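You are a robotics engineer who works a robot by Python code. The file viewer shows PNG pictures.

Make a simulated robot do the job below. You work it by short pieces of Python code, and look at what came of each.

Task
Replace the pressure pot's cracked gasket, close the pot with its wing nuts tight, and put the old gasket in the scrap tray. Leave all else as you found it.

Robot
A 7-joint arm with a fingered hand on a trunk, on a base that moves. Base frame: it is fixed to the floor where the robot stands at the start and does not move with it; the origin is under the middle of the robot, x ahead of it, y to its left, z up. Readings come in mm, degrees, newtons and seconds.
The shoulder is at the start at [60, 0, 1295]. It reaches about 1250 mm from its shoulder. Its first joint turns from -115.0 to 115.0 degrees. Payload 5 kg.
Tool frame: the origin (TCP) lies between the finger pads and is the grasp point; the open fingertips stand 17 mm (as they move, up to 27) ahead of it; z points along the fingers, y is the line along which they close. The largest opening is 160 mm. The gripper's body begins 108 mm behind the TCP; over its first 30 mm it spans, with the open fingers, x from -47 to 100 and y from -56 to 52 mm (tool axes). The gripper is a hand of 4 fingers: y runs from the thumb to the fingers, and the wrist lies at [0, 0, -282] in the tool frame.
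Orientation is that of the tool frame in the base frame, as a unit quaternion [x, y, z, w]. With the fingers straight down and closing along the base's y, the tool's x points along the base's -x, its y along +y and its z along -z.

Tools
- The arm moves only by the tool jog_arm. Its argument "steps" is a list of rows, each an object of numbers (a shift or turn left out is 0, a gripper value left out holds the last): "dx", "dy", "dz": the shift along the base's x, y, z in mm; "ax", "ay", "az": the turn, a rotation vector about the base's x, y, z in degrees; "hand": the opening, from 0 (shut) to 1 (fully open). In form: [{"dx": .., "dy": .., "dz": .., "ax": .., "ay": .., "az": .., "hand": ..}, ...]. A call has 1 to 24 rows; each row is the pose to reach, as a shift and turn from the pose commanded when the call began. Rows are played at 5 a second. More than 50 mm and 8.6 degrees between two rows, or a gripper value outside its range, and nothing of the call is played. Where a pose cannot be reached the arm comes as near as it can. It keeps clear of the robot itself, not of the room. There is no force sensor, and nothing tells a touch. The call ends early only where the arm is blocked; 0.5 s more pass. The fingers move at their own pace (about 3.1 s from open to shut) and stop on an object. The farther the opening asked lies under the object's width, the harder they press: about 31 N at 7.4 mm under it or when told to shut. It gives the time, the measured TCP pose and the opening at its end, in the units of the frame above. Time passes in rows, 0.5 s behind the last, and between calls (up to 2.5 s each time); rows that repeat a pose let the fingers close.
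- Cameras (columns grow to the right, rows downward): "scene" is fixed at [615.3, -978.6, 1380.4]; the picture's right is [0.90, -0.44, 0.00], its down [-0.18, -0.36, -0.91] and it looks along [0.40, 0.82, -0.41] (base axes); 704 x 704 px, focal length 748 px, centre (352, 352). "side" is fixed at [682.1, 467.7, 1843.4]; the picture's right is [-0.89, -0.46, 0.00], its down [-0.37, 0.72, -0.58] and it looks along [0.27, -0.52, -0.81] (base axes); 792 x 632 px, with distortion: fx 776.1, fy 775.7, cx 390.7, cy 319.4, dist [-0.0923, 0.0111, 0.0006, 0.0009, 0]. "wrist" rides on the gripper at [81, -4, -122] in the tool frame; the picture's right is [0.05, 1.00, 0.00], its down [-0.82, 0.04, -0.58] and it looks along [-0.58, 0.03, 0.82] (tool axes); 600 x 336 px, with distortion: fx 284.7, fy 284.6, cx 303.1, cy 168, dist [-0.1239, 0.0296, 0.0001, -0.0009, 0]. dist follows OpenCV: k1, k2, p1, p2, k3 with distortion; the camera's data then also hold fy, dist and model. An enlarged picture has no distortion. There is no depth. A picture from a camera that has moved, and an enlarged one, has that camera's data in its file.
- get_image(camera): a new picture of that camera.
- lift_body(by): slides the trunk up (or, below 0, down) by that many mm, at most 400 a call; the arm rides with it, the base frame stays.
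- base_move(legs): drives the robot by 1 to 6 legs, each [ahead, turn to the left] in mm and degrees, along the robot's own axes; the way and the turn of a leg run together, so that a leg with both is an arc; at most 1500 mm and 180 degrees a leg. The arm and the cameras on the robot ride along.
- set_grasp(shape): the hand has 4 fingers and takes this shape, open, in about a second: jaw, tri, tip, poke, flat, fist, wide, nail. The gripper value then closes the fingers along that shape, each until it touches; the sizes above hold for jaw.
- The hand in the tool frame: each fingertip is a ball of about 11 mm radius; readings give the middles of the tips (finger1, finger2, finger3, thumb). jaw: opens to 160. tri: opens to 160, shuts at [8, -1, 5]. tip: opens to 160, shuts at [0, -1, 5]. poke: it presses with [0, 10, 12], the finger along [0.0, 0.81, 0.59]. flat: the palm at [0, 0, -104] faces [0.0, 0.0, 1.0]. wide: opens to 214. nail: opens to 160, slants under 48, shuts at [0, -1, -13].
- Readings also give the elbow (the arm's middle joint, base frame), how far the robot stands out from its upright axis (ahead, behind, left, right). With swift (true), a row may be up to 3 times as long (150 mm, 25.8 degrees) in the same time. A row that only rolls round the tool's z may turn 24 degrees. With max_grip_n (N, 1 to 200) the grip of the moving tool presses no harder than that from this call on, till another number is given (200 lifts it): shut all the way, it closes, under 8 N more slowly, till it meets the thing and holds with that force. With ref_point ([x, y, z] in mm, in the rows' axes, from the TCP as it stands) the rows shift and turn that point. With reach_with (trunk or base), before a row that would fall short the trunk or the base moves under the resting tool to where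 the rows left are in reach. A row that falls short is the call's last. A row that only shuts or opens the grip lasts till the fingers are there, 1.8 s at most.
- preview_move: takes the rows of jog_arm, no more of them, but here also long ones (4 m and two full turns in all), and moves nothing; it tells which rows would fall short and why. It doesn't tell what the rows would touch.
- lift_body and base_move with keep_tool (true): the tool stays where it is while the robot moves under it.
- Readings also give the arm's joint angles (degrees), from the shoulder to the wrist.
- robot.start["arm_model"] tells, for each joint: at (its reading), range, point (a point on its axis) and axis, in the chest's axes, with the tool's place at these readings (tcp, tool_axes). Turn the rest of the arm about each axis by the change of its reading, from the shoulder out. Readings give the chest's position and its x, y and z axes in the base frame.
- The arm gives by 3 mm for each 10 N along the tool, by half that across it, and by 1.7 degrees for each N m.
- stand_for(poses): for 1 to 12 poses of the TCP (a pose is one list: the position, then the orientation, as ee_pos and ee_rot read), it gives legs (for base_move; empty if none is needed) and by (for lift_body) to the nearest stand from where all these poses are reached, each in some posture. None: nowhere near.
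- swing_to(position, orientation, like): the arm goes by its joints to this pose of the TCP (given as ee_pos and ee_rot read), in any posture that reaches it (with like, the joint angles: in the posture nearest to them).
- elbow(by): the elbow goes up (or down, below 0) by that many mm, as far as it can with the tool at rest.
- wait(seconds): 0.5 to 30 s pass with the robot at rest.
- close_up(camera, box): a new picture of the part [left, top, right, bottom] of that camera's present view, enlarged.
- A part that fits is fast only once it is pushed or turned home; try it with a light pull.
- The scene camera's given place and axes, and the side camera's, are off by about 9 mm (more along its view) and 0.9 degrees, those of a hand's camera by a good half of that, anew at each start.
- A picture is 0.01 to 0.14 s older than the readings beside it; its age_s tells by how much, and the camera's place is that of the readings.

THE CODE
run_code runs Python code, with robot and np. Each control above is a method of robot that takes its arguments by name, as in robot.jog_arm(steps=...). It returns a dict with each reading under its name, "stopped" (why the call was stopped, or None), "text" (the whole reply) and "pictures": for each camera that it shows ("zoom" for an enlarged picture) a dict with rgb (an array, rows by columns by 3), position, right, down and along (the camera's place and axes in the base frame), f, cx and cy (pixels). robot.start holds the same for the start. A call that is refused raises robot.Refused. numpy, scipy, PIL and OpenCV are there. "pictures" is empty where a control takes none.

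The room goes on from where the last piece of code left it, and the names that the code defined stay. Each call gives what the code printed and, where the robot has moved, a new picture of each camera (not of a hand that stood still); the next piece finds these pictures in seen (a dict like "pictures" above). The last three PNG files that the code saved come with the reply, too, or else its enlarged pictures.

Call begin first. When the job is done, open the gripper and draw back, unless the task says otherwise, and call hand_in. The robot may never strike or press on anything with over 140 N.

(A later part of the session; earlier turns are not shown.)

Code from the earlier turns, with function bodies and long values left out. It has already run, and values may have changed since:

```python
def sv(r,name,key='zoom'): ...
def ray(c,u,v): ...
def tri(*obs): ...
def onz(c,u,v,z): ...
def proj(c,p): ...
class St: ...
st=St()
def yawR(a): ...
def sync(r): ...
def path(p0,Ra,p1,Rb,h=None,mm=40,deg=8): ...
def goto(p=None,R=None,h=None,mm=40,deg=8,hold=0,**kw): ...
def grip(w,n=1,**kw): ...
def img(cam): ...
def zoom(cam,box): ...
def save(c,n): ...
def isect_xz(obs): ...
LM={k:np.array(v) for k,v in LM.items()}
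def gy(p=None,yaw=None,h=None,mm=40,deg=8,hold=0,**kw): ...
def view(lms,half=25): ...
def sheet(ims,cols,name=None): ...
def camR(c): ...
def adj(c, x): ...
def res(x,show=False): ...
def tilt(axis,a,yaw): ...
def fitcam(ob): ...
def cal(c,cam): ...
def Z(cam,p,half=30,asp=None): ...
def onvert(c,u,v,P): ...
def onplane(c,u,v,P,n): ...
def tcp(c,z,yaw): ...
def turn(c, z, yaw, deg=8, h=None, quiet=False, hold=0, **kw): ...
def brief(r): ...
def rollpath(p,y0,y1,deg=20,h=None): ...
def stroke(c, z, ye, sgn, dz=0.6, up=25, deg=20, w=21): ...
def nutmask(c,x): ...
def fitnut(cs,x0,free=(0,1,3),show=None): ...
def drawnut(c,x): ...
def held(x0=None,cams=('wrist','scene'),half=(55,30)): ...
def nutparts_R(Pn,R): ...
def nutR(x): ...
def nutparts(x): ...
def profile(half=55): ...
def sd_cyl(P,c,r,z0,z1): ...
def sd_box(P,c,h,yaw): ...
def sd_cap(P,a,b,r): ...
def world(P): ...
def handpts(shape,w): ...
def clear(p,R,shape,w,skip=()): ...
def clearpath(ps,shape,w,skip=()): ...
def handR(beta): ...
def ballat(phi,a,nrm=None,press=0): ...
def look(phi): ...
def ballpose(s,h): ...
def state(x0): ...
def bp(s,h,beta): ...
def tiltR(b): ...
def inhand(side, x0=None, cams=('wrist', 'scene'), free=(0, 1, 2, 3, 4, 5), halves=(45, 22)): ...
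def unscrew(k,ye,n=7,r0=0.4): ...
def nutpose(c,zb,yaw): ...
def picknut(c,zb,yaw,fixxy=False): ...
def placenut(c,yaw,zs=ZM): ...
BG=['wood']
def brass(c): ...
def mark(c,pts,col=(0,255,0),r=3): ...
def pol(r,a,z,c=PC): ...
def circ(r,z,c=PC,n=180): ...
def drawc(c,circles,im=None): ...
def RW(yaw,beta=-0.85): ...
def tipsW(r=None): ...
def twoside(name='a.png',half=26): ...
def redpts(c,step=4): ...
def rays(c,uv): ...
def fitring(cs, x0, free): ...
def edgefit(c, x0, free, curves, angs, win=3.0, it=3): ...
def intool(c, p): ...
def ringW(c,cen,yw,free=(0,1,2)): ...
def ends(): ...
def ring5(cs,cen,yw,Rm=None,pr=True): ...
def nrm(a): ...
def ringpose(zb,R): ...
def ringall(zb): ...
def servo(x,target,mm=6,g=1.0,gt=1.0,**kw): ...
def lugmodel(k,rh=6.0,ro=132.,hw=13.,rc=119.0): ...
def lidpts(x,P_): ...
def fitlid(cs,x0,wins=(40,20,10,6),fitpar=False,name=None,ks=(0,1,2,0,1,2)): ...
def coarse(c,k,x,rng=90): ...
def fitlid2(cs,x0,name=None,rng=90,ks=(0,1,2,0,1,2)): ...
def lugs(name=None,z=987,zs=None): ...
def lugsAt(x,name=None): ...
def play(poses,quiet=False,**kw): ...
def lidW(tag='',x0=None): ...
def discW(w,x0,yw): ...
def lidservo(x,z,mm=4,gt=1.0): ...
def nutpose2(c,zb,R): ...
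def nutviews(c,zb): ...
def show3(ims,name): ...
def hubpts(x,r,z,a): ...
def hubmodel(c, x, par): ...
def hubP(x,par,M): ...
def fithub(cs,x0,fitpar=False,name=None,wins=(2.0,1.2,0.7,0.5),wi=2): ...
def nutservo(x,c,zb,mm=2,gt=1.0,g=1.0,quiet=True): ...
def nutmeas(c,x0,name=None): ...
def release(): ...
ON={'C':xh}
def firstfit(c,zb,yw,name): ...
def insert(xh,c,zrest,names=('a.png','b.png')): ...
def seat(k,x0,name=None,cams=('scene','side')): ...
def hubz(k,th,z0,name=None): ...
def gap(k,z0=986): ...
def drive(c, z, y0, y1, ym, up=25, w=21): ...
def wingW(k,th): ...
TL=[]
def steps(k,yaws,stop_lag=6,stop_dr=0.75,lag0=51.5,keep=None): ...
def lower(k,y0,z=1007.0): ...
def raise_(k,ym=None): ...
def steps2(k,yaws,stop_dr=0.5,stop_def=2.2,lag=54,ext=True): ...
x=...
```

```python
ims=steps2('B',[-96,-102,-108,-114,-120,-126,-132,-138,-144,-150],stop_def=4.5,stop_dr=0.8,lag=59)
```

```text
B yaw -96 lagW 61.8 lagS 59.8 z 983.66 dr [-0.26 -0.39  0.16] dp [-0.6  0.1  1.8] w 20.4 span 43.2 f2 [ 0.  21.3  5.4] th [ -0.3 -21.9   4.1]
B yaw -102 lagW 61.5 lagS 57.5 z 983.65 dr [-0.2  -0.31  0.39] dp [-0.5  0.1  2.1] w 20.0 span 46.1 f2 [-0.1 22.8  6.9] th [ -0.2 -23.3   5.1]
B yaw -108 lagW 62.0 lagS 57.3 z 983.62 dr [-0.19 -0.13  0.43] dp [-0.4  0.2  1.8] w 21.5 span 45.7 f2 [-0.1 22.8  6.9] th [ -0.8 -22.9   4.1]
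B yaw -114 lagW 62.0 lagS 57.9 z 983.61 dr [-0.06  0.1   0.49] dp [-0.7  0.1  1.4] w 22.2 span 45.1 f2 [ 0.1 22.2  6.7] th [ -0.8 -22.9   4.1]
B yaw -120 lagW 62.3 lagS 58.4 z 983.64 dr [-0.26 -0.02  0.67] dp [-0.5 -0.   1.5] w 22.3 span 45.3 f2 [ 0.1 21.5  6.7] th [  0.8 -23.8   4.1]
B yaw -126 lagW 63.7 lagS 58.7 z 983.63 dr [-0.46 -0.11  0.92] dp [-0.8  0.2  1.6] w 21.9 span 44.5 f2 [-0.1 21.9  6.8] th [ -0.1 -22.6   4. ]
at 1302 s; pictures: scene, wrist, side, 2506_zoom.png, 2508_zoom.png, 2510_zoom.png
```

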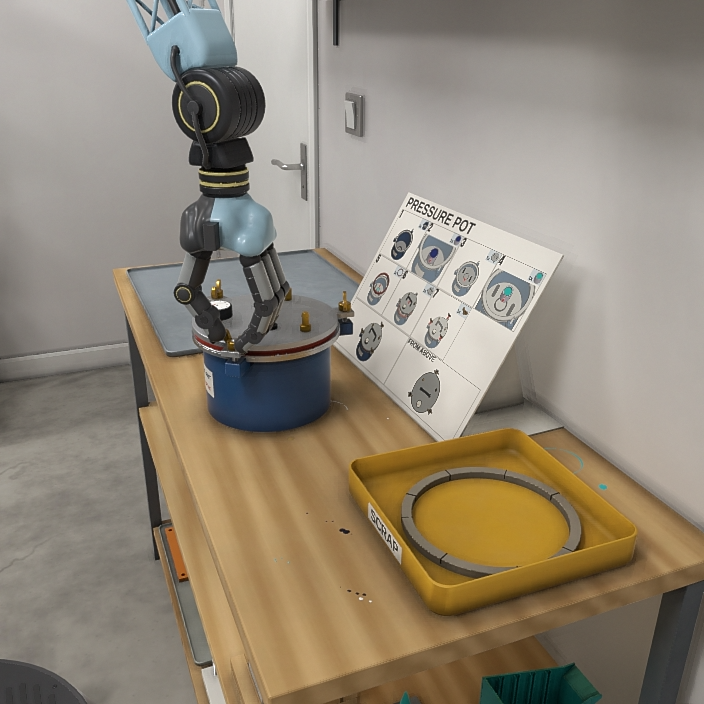

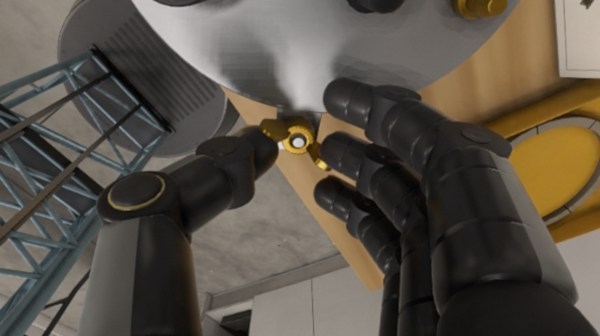

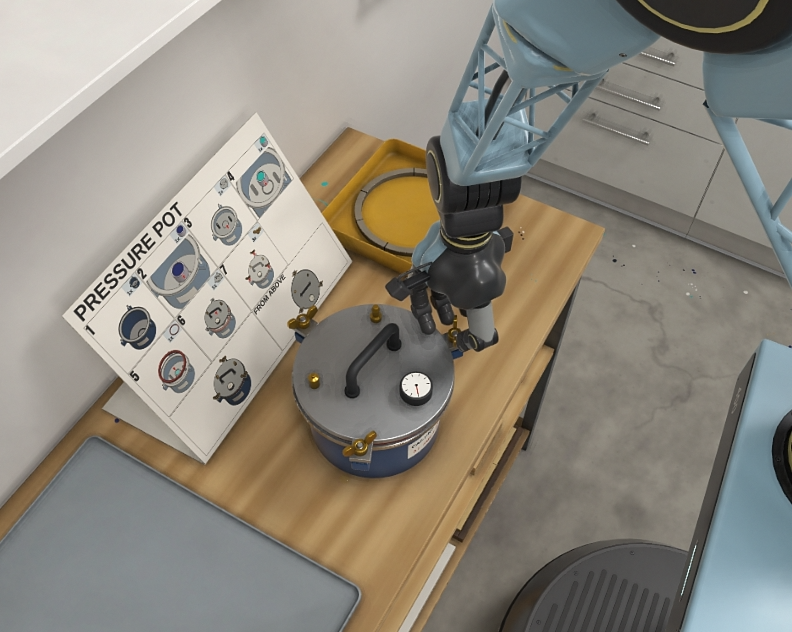

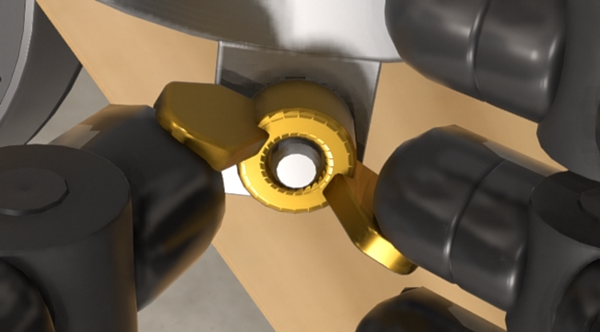

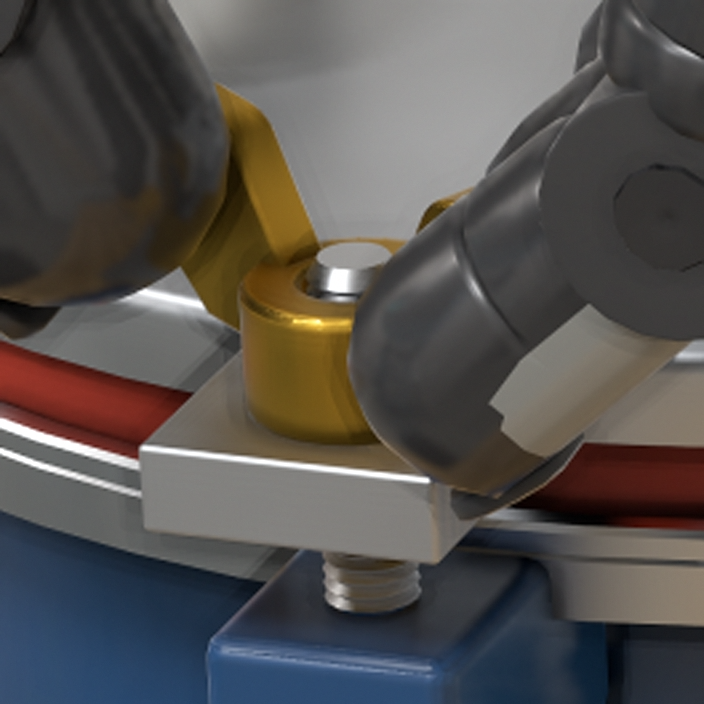

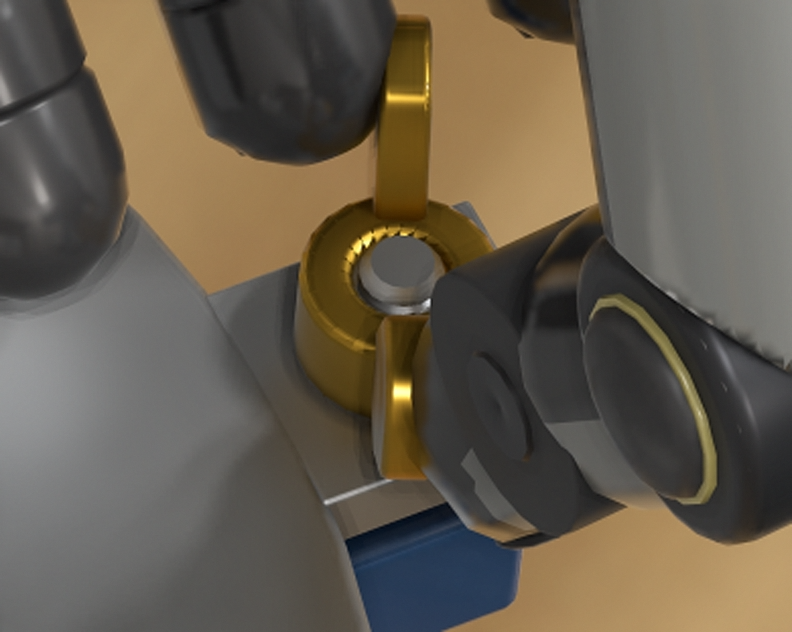

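```python
def potxy():
    out=[]
    for k,th in WTH.items():
        c=ON[k]; q=np.array([c[0],c[1],987]); cs=[Z('side',q,22)]; BG[0]='wood'
        x,_=fitnut(cs,[c[0],c[1],983.5,th,0,0],free=(0,1,3)); out.append((k,np.round(x[:2]-np.array(c[:2]),2).tolist(),round(float(x[3]),1)))
    return out
WTH={'A':63,'C':66}
print(potxy())
for y in [-129,-132,-135,-138]:
    ims=steps2('B',[y],lag=60); print('   ',potxy())
    if TL[-1][4]>1.25: break
```

```text
[('A', [1.5, 0.28], 60.8), ('C', [0.3, 0.11], 67.3)]
B yaw -129 lagW 63.7 lagS 60.0 z 983.69 dr [-0.46 -0.09  0.7 ] dp [-0.7  0.1  1.6] w 21.9 span 45.0 f2 [-0.4 21.5  5.9] th [ -0.5 -23.5   3.9]
    [('A', [1.49, 0.28], 60.8), ('C', [0.31, 0.11], 67.3)]
B yaw -132 lagW 66.8 lagS 62.9 z 983.74 dr [-0.3   0.12  1.54] dp [-1.1  0.4  2.3] w 19.6 span 46.2 f2 [ 0.1 22.   7.1] th [  0.2 -24.2   5.6]
    [('A', [1.51, 0.28], 60.8), ('C', [0.32, 0.09], 67.3)]
at 1303 s; pictures: scene, wrist, side, 2533_zoom.png, 2535_zoom.png, 2537_zoom.png
```

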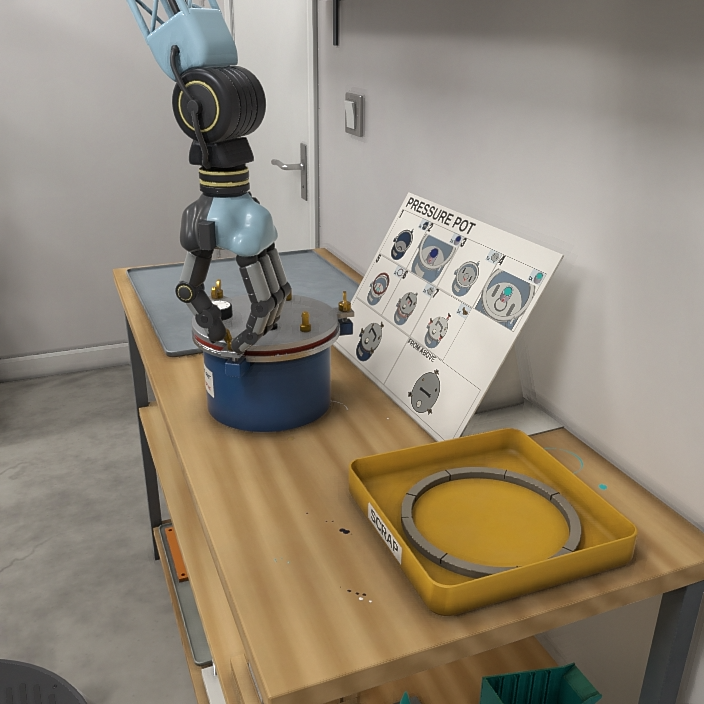

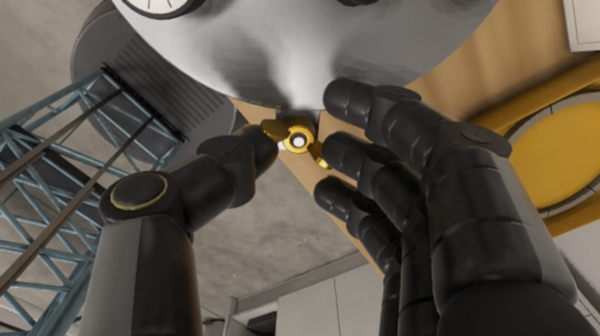

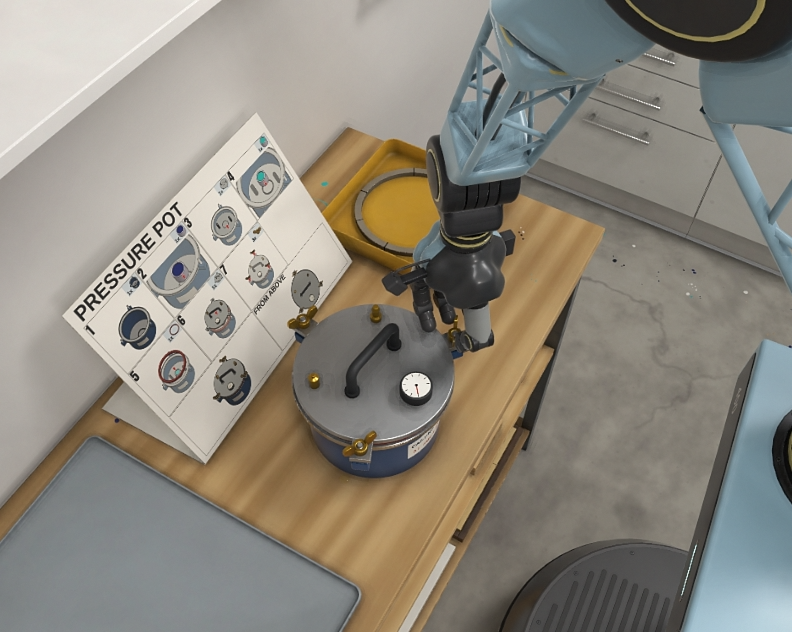

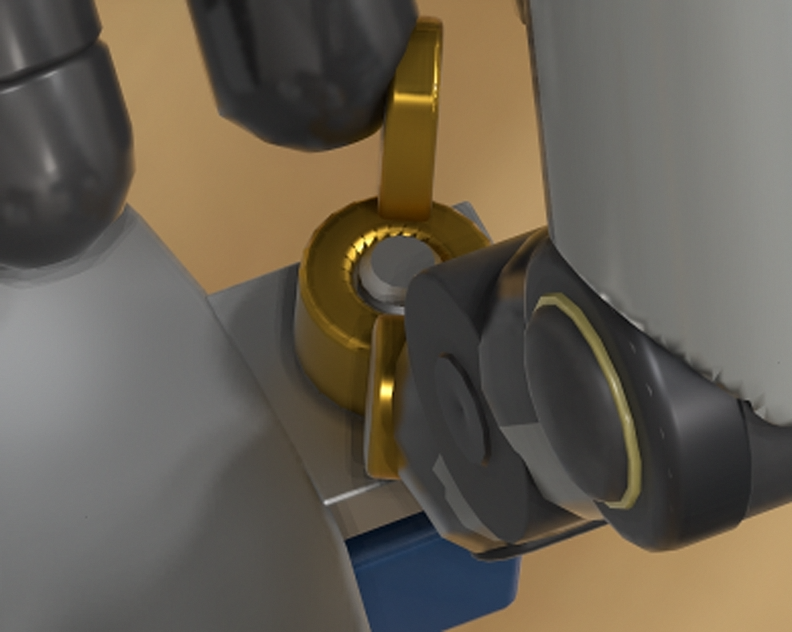

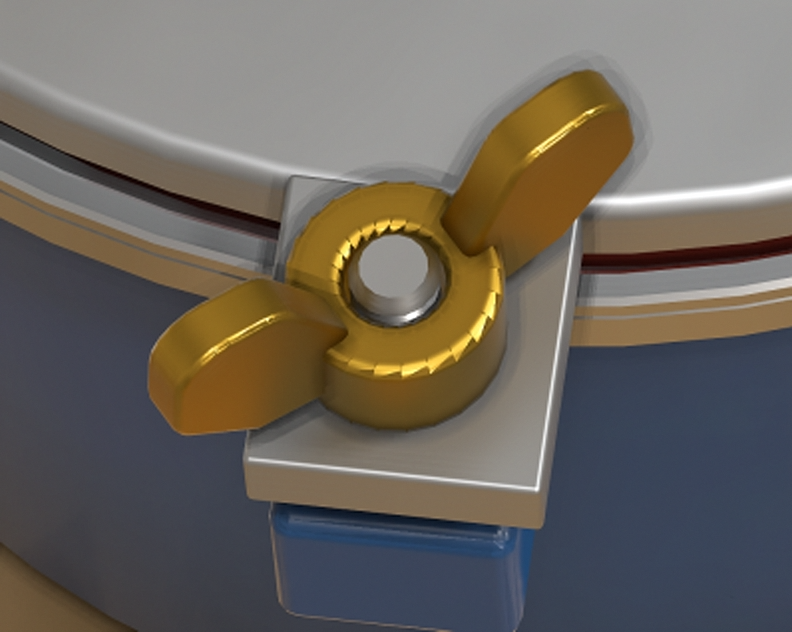

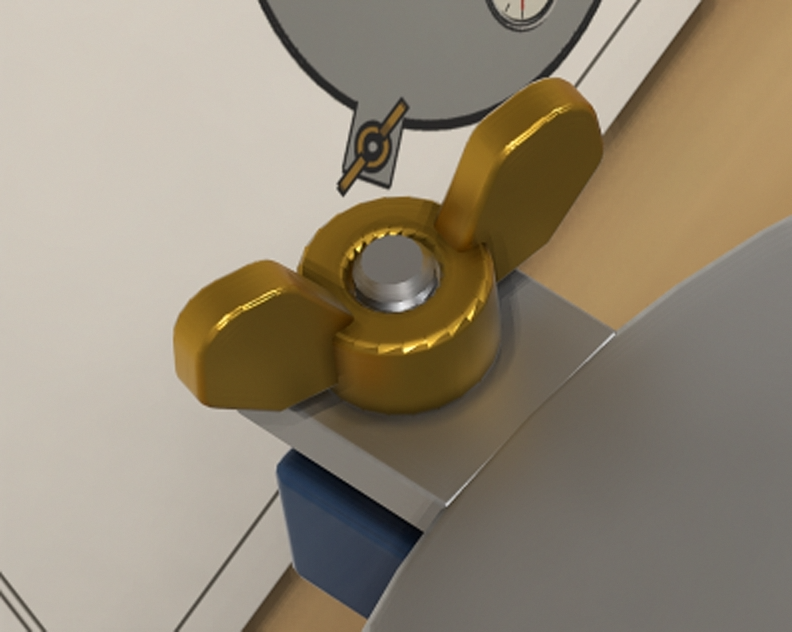

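```python
print({k:np.round(v,1).tolist() for k,v in ON.items()})
raise_('B')
gy(np.r_[LM['B'][:2],1068],mm=20,quiet=True)
gy(None,40,deg=20,quiet=True)
gy(np.r_[LM['A'][:2],1068],mm=30,quiet=True,hold=1)
x,cs=hubz('B',-69,983.5,name='hB.png'); print('B',np.round(x,2))
lower('A',40,1006.6)
TL.append(('-',0,0,0,0))
WTH={'B':-69}
print(potxy())
ims=steps2('A',[12,4,-2,-8,-14,-19,-24,-28,-32,-35,-38,-41,-44],stop_def=4.5,stop_dr=0.85,lag=57,ext=False)
```

```text
{'C': [1067.8, -22.0, 984.4, 86.8, 0.1, 0.2], 'A': [909.6, 110.4, 984.7, 87.4, -0.1, 0.2], 'B': [874.4, -92.1, 984.1, 86.7, 0.0, 0.0]}
B [874.4  -92.05 983.68 -68.84   0.     0.  ]
[('B', [0.27, -0.18], -68.6)]
A yaw 12 lagW 52.4 lagS -12.0 z 0.0 dr [ 0.15 -0.33 -0.18] dp [0.4 1.2 0.7] w 20.9 span 43.9 f2 [ 0.  21.4  5.1] th [  0.2 -22.5   4.2]
A yaw 4 lagW 60.4 lagS -4.0 z 0.0 dr [ 0.12 -0.23 -0.1 ] dp [0.2 1.5 0.7] w 21.2 span 46.5 f2 [-0.2 21.9  6.2] th [ -0.6 -24.6   4. ]
A yaw -2 lagW 62.1 lagS 2.0 z 0.0 dr [ 0.11 -0.12  0.28] dp [0.6 0.9 0.7] w 21.2 span 46.2 f2 [-0.2 21.6  7.5] th [ -0.6 -24.6   4. ]
A yaw -8 lagW 62.3 lagS 8.0 z 0.0 dr [ 0.21 -0.24  0.43] dp [0.7 1.1 0.5] w 21.7 span 46.2 f2 [-0.2 21.6  7.5] th [ -0.6 -24.6   4. ]
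A yaw -14 lagW 62.4 lagS 14.0 z 0.0 dr [ 0.2  -0.26  0.79] dp [0.7 1.  0.4] w 21.6 span 46.7 f2 [-0.5 22.1  5.1] th [ -0.6 -24.6   4. ]
A yaw -19 lagW 62.2 lagS 19.0 z 0.0 dr [ 0.11 -0.02  0.58] dp [0.6 0.6 0.5] w 21.3 span 46.7 f2 [-0.5 22.1  5.1] th [ -0.6 -24.6   4. ]
A yaw -24 lagW 62.1 lagS 24.0 z 0.0 dr [ 0.11 -0.02  0.82] dp [0.7 0.8 0.4] w 21.4 span 46.7 f2 [-0.5 22.1  5.1] th [ -0.6 -24.6   4. ]
A yaw -28 lagW 61.8 lagS 28.0 z 0.0 dr [ 0.11 -0.5   0.59] dp [0.5 0.6 0.6] w 21.0 span 46.3 f2 [-0.5 21.7  6.6] th [ -0.6 -24.6   4. ]
A yaw -32 lagW 62.0 lagS 32.0 z 0.0 dr [-0.06 -0.22  1.04] dp [0.6 0.8 0.5] w 21.0 span 46.3 f2 [-0.5 21.7  6.6] th [ -0.6 -24.6   4. ]
at 1318 s; pictures: scene, wrist, side, hB.png
```

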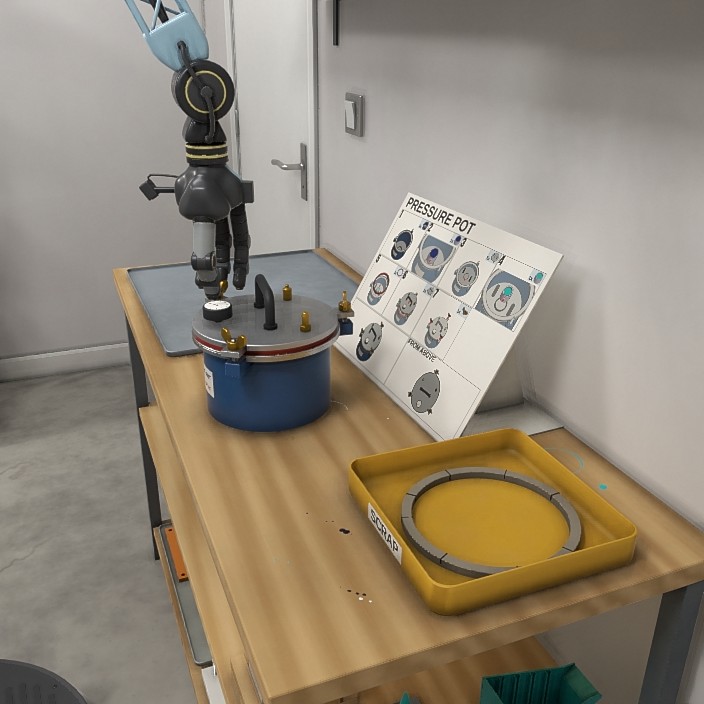

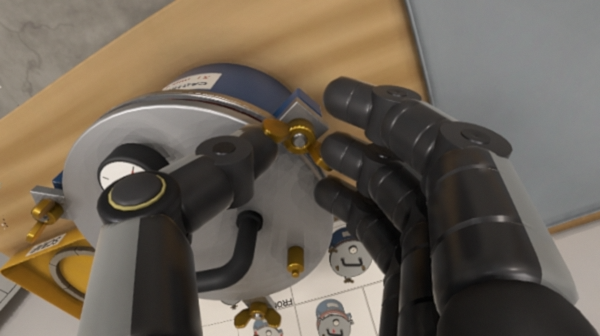

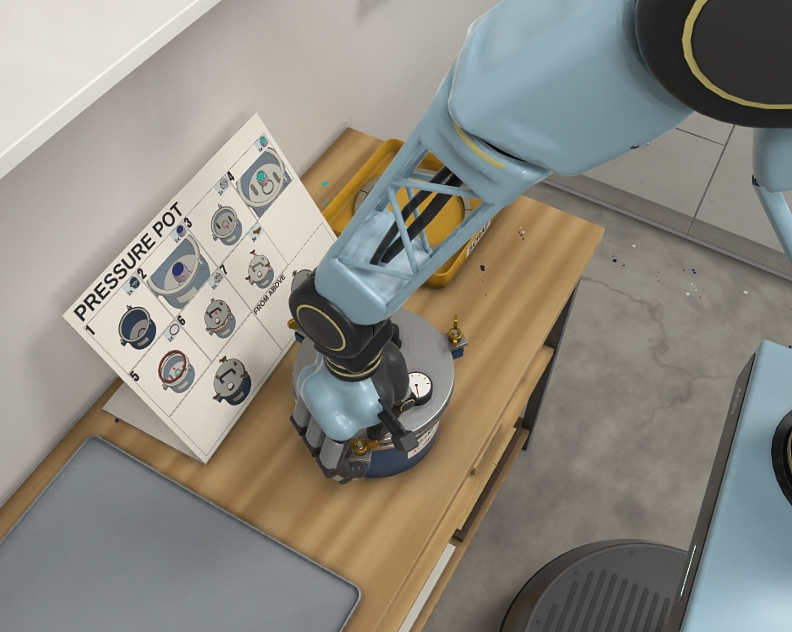

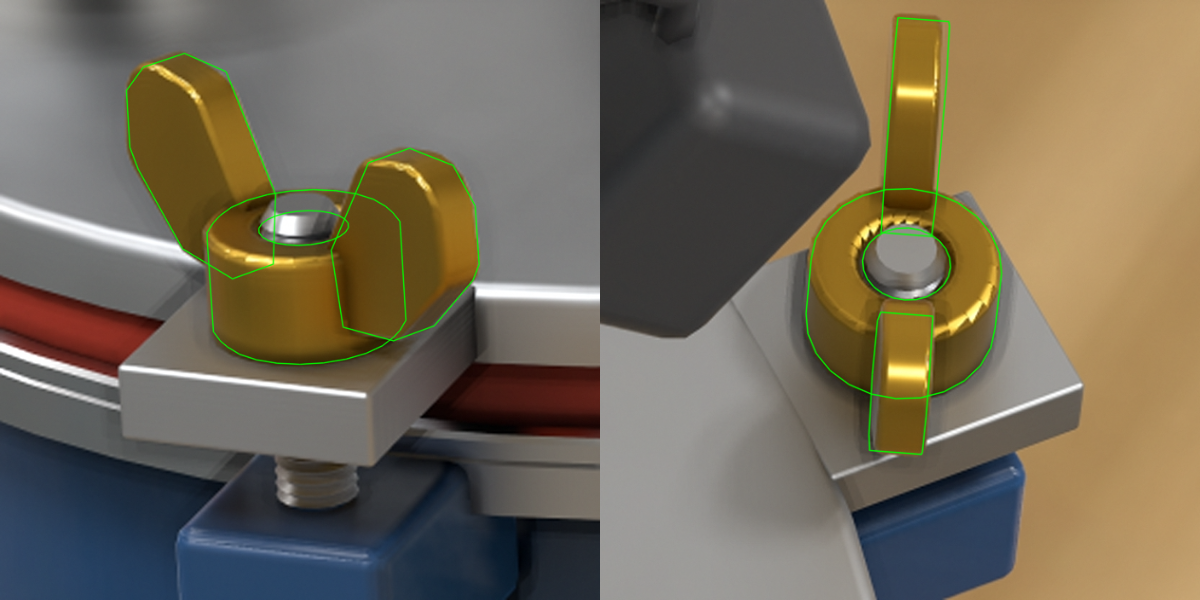

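```python
for y in np.arange(-34.5,-56,-2.5):
    ims=steps2('A',[float(y)],lag=60,ext=False); print('    wing',round(TL[-1][2],1),potxy())
    if TL[-1][4]>1.3 or TL[-1][3]>65.5: break
```

```text
A yaw -34 lagW 61.7 lagS 34.5 z 0.0 dr [ 0.04 -0.25  0.67] dp [0.5 0.6 0.4] w 21.3 span 46.3 f2 [-0.5 21.7  6.6] th [ -0.6 -24.6   4. ]
    wing 27.2 [('B', [0.25, -0.17], -68.6)]
A yaw -37 lagW 57.1 lagS 37.0 z 0.0 dr [-0.07 -0.22  1.14] dp [0.5 0.6 0.5] w 20.7 span 46.3 f2 [-0.5 21.7  6.6] th [ -0.6 -24.6   4. ]
    wing 20.1 [('B', [0.24, -0.15], -68.6)]
A yaw -40 lagW 57.2 lagS 39.5 z 0.0 dr [-0.08 -0.22  0.96] dp [0.6 0.6 0.4] w 21.2 span 46.7 f2 [ 0.8 22.1  6.2] th [ -0.6 -24.6   4. ]
    wing 17.7 [('B', [0.23, -0.14], -68.6)]
A yaw -42 lagW 56.8 lagS 42.0 z 0.0 dr [-0.04 -0.11  0.89] dp [0.6 0.7 0.3] w 21.3 span 46.7 f2 [ 0.8 22.1  6.2] th [ -0.6 -24.6   4. ]
    wing 14.8 [('B', [0.22, -0.13], -68.6)]
A yaw -44 lagW 59.4 lagS 44.5 z 0.0 dr [0.15 0.06 0.81] dp [0.7 0.7 0.2] w 22.0 span 45.3 f2 [ 0.5 20.7  5.4] th [ -0.6 -24.6   4. ]
    wing 14.9 [('B', [0.2, -0.11], -68.6)]
A yaw -47 lagW 59.4 lagS 47.0 z 0.0 dr [ 0.11 -0.05  0.84] dp [0.7 0.8 0.2] w 21.5 span 45.3 f2 [ 0.5 20.7  5.4] th [ -0.6 -24.6   4. ]
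    wing 12.4 [('B', [0.2, -0.1], -68.7)]
A yaw -50 lagW 55.3 lagS 49.5 z 0.0 dr [-0.14 -0.31  0.73] dp [0.5 0.7 0.3] w 21.5 span 45.3 f2 [ 0.5 20.7  5.4] th [ -0.6 -24.6   4. ]
    wing 5.8 [('B', [0.21, -0.11], -68.6)]
A yaw -52 lagW 59.0 lagS 52.0 z 0.0 dr [-0.1  -0.21  0.82] dp [0.8 0.8 0.3] w 21.4 span 45.3 f2 [ 0.5 20.7  5.4] th [ -0.6 -24.6   4. ]
    wing 7.0 [('B', [0.19, -0.11], -68.6)]
A yaw -54 lagW 61.8 lagS 54.5 z 0.0 dr [ 0.05 -0.15  1.01] dp [0.6 0.7 0.5] w 20.8 span 44.5 f2 [ 0.  21.4  6. ] th [  0.3 -23.1   4. ]
    wing 7.3 [('B', [0.2, -0.1], -68.6)]
at 1323 s; pictures: scene, wrist, side, 2619_zoom.png, 2622_zoom.png, 2624_zoom.png
```

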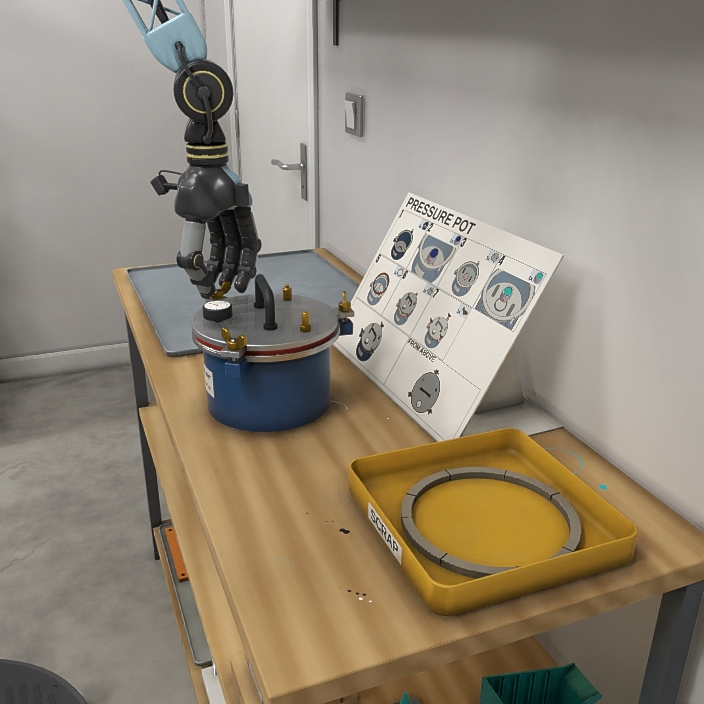

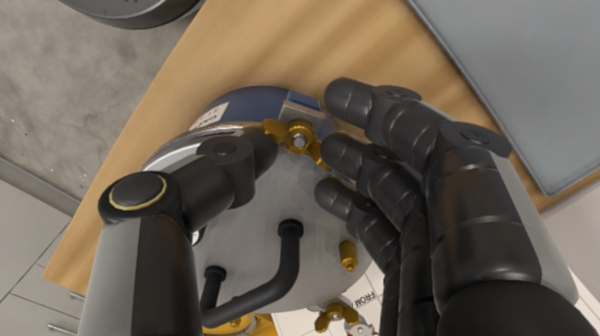

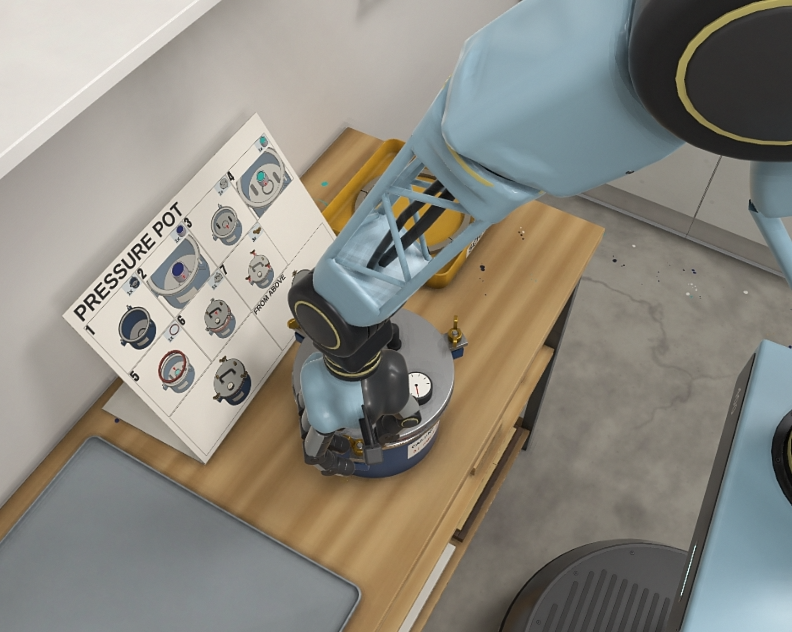

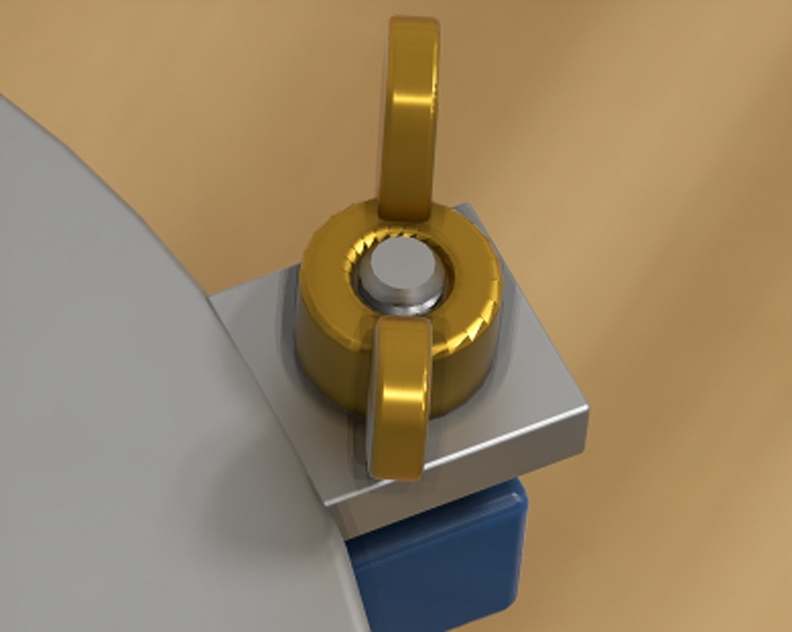

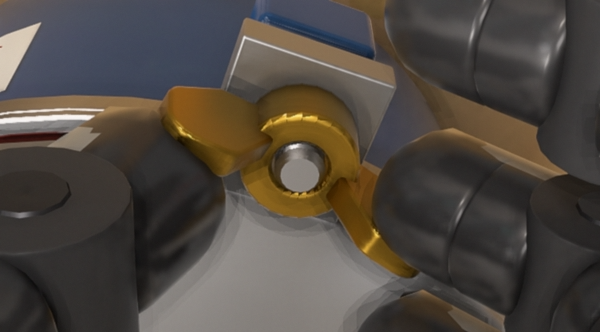

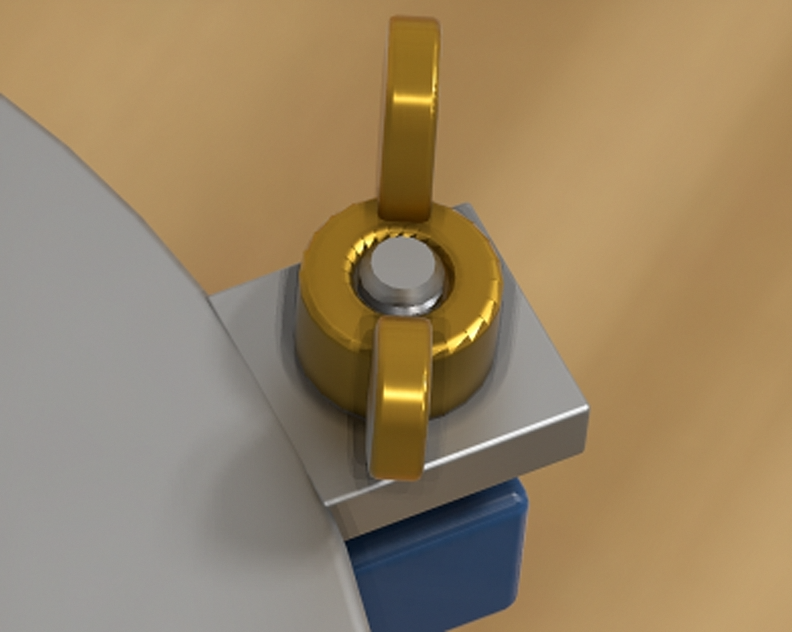

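```python
for y in np.arange(-57,-85,-2.5):
    ims=steps2('A',[float(y)],lag=60,ext=False); print('    wing',round(TL[-1][2],1),potxy())
    if TL[-1][4]>1.3 or TL[-1][3]>66: break
x,cs=hubz('A',st.yaw+60,983.3,name='hA.png'); print('A',np.round(x,2))
```

```text
A yaw -57 lagW 59.6 lagS 57.0 z 0.0 dr [ 0.05 -0.16  0.95] dp [0.5 0.7 0.5] w 20.8 span 45.4 f2 [ 0.  21.4  6. ] th [ -0.1 -24.    4.1]
    wing 2.6 [('B', [0.19, -0.08], -68.6)]
A yaw -60 lagW 62.0 lagS 59.5 z 0.0 dr [-0.11 -0.2   1.09] dp [0.6 0.6 0.5] w 20.8 span 45.2 f2 [ 0.2 21.7  5.4] th [ -0.5 -23.5   3.7]
    wing 2.5 [('B', [0.19, -0.08], -68.6)]
A yaw -62 lagW 60.2 lagS 62.0 z 0.0 dr [ 0.04 -0.16  1.33] dp [0.4 0.5 0.3] w 21.4 span 44.7 f2 [-0.2 21.2  6.3] th [ -0.5 -23.5   3.7]
    wing -1.8 [('B', [0.19, -0.07], -68.6)]
A [909.62 110.41 983.72   1.72   0.     0.  ]
at 1325 s; pictures: scene, wrist, side, hA.png
```

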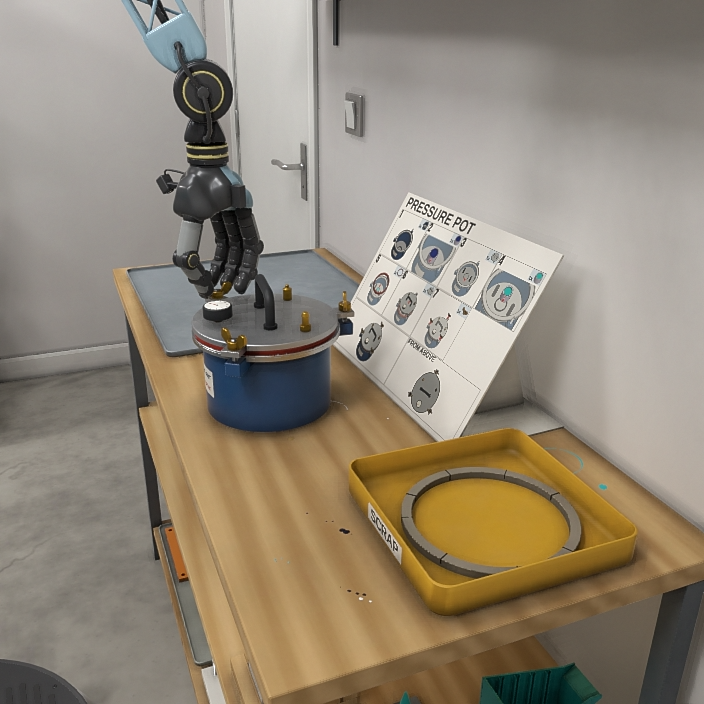

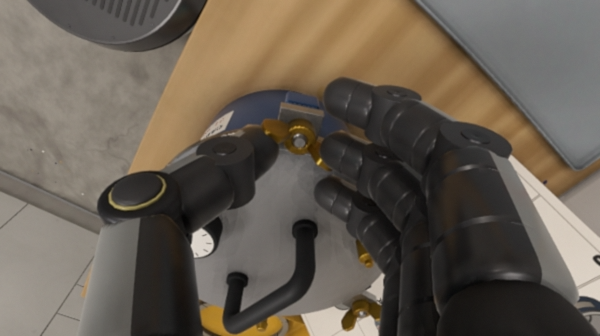

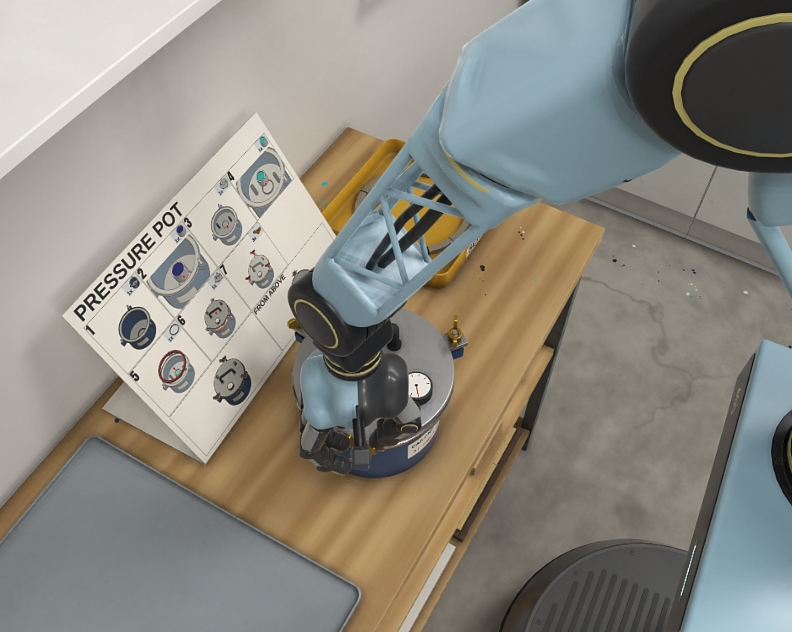

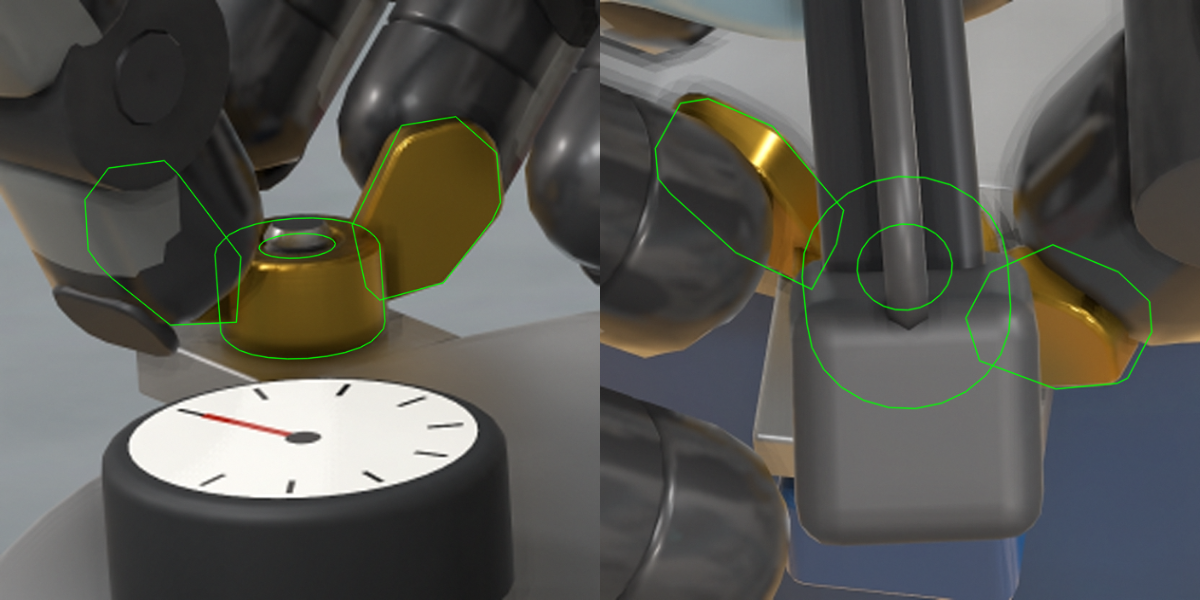

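```python
def wpic(k):
    c=ON[k]; return Z('scene',[c[0],c[1],995],18)['rgb']
a0=wpic('A'); L=[a0]
for y in [-64,-66]:
    ims=steps2('A',[float(y)],lag=63,ext=True); print('    wing',round(TL[-1][2],1),potxy())
    L.append(wpic('A'))
    if TL[-1][4]>1.6: break
from PIL import Image
d=np.abs(L[-1].astype(int)-L[0].astype(int)).clip(0,85)*3
Image.fromarray(np.hstack([L[0],L[-1],d.astype(np.uint8)])).save('cmpA.png')
```

```text
A yaw -64 lagW 62.2 lagS 62.7 z 983.8 dr [ 0.29 -0.18  1.07] dp [0.5 0.6 0.2] w 21.6 span 44.4 f2 [ 0.3 20.9  6.4] th [ -0.5 -23.5   3.7]
    wing -1.8 [('B', [0.16, -0.07], -68.7)]
A yaw -66 lagW 59.9 lagS 62.5 z 983.8 dr [-0.1   0.06  1.16] dp [0.3 0.6 0.4] w 21.0 span 44.4 f2 [ 0.3 20.9  6.4] th [ -0.5 -23.5   3.7]
    wing -6.1 [('B', [0.17, -0.07], -68.7)]
at 1326 s; pictures: scene, wrist, side
```

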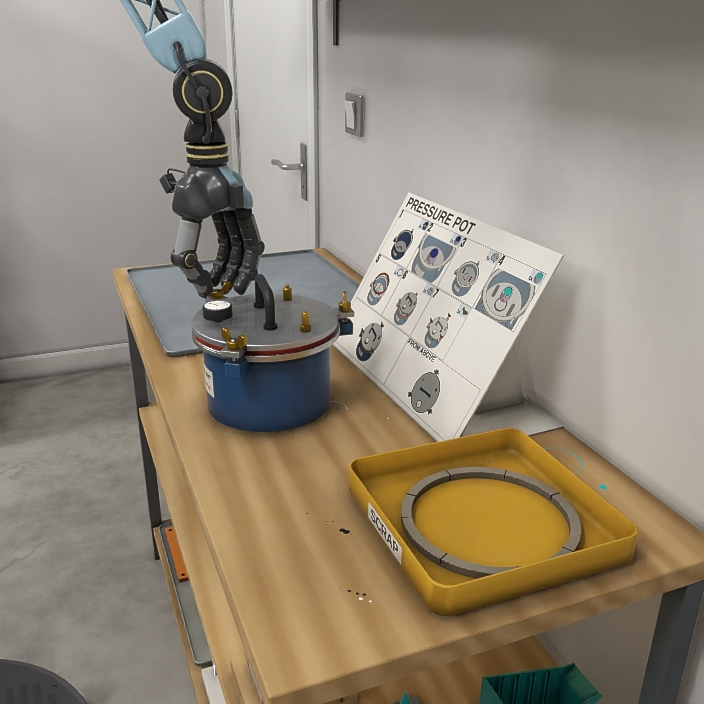

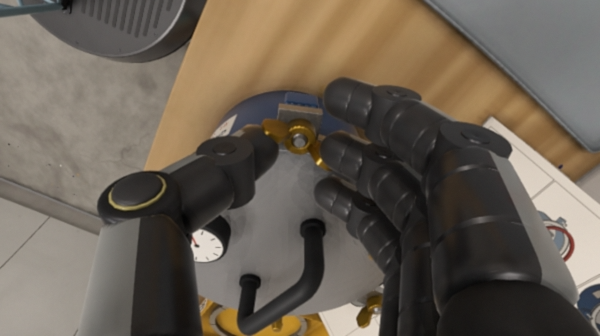

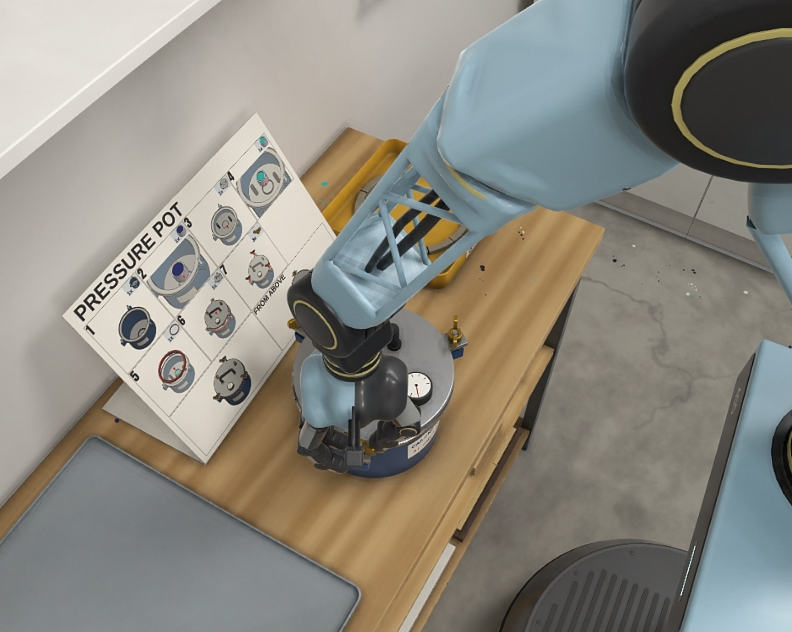

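```python
for y in np.arange(-68.5,-100,-2.5):
    ims=steps2('A',[float(y)],lag=62,ext=True); print('    wing',round(TL[-1][2],1),potxy())
    if TL[-1][4]>1.48 or TL[-1][3]>67: break
```

```text
A yaw -68 lagW 62.6 lagS 60.1 z 983.94 dr [-0.16 -0.03  1.25] dp [0.4 0.6 0.4] w 20.7 span 44.4 f2 [ 0.3 20.9  6.4] th [ -0.5 -23.5   3.7]
    wing -5.9 [('B', [0.16, -0.04], -68.6)]
A yaw -71 lagW 59.7 lagS 60.5 z 983.96 dr [-0.09  0.07  1.04] dp [0.5 0.6 0.3] w 20.9 span 44.4 f2 [ 0.3 20.9  6.4] th [ -0.5 -23.5   3.7]
    wing -11.3 [('B', [0.15, -0.04], -68.7)]
A yaw -74 lagW 60.0 lagS 64.4 z 983.91 dr [0.   0.   1.48] dp [0.4 0.6 0.3] w 20.9 span 44.4 f2 [ 0.3 20.9  6.4] th [ -0.5 -23.5   3.7]
    wing -13.5 [('B', [0.13, -0.04], -68.7)]
A yaw -76 lagW 60.0 lagS 63.9 z 983.98 dr [-0.19 -0.43  1.27] dp [0.3 0.6 0.3] w 20.9 span 44.4 f2 [ 0.3 20.9  6.4] th [ -0.5 -23.5   3.7]
    wing -16.0 [('B', [0.15, -0.01], -68.6)]
A yaw -78 lagW 63.0 lagS 63.8 z 984.0 dr [-0.07 -0.09  1.57] dp [0.4 0.6 0.3] w 20.9 span 44.4 f2 [ 0.3 20.9  6.4] th [ -0.5 -23.5   3.7]
    wing -15.5 [('B', [0.12, -0.02], -68.7)]
at 1329 s; pictures: scene, wrist, side, 2711_zoom.png, 2713_zoom.png, 2715_zoom.png
```

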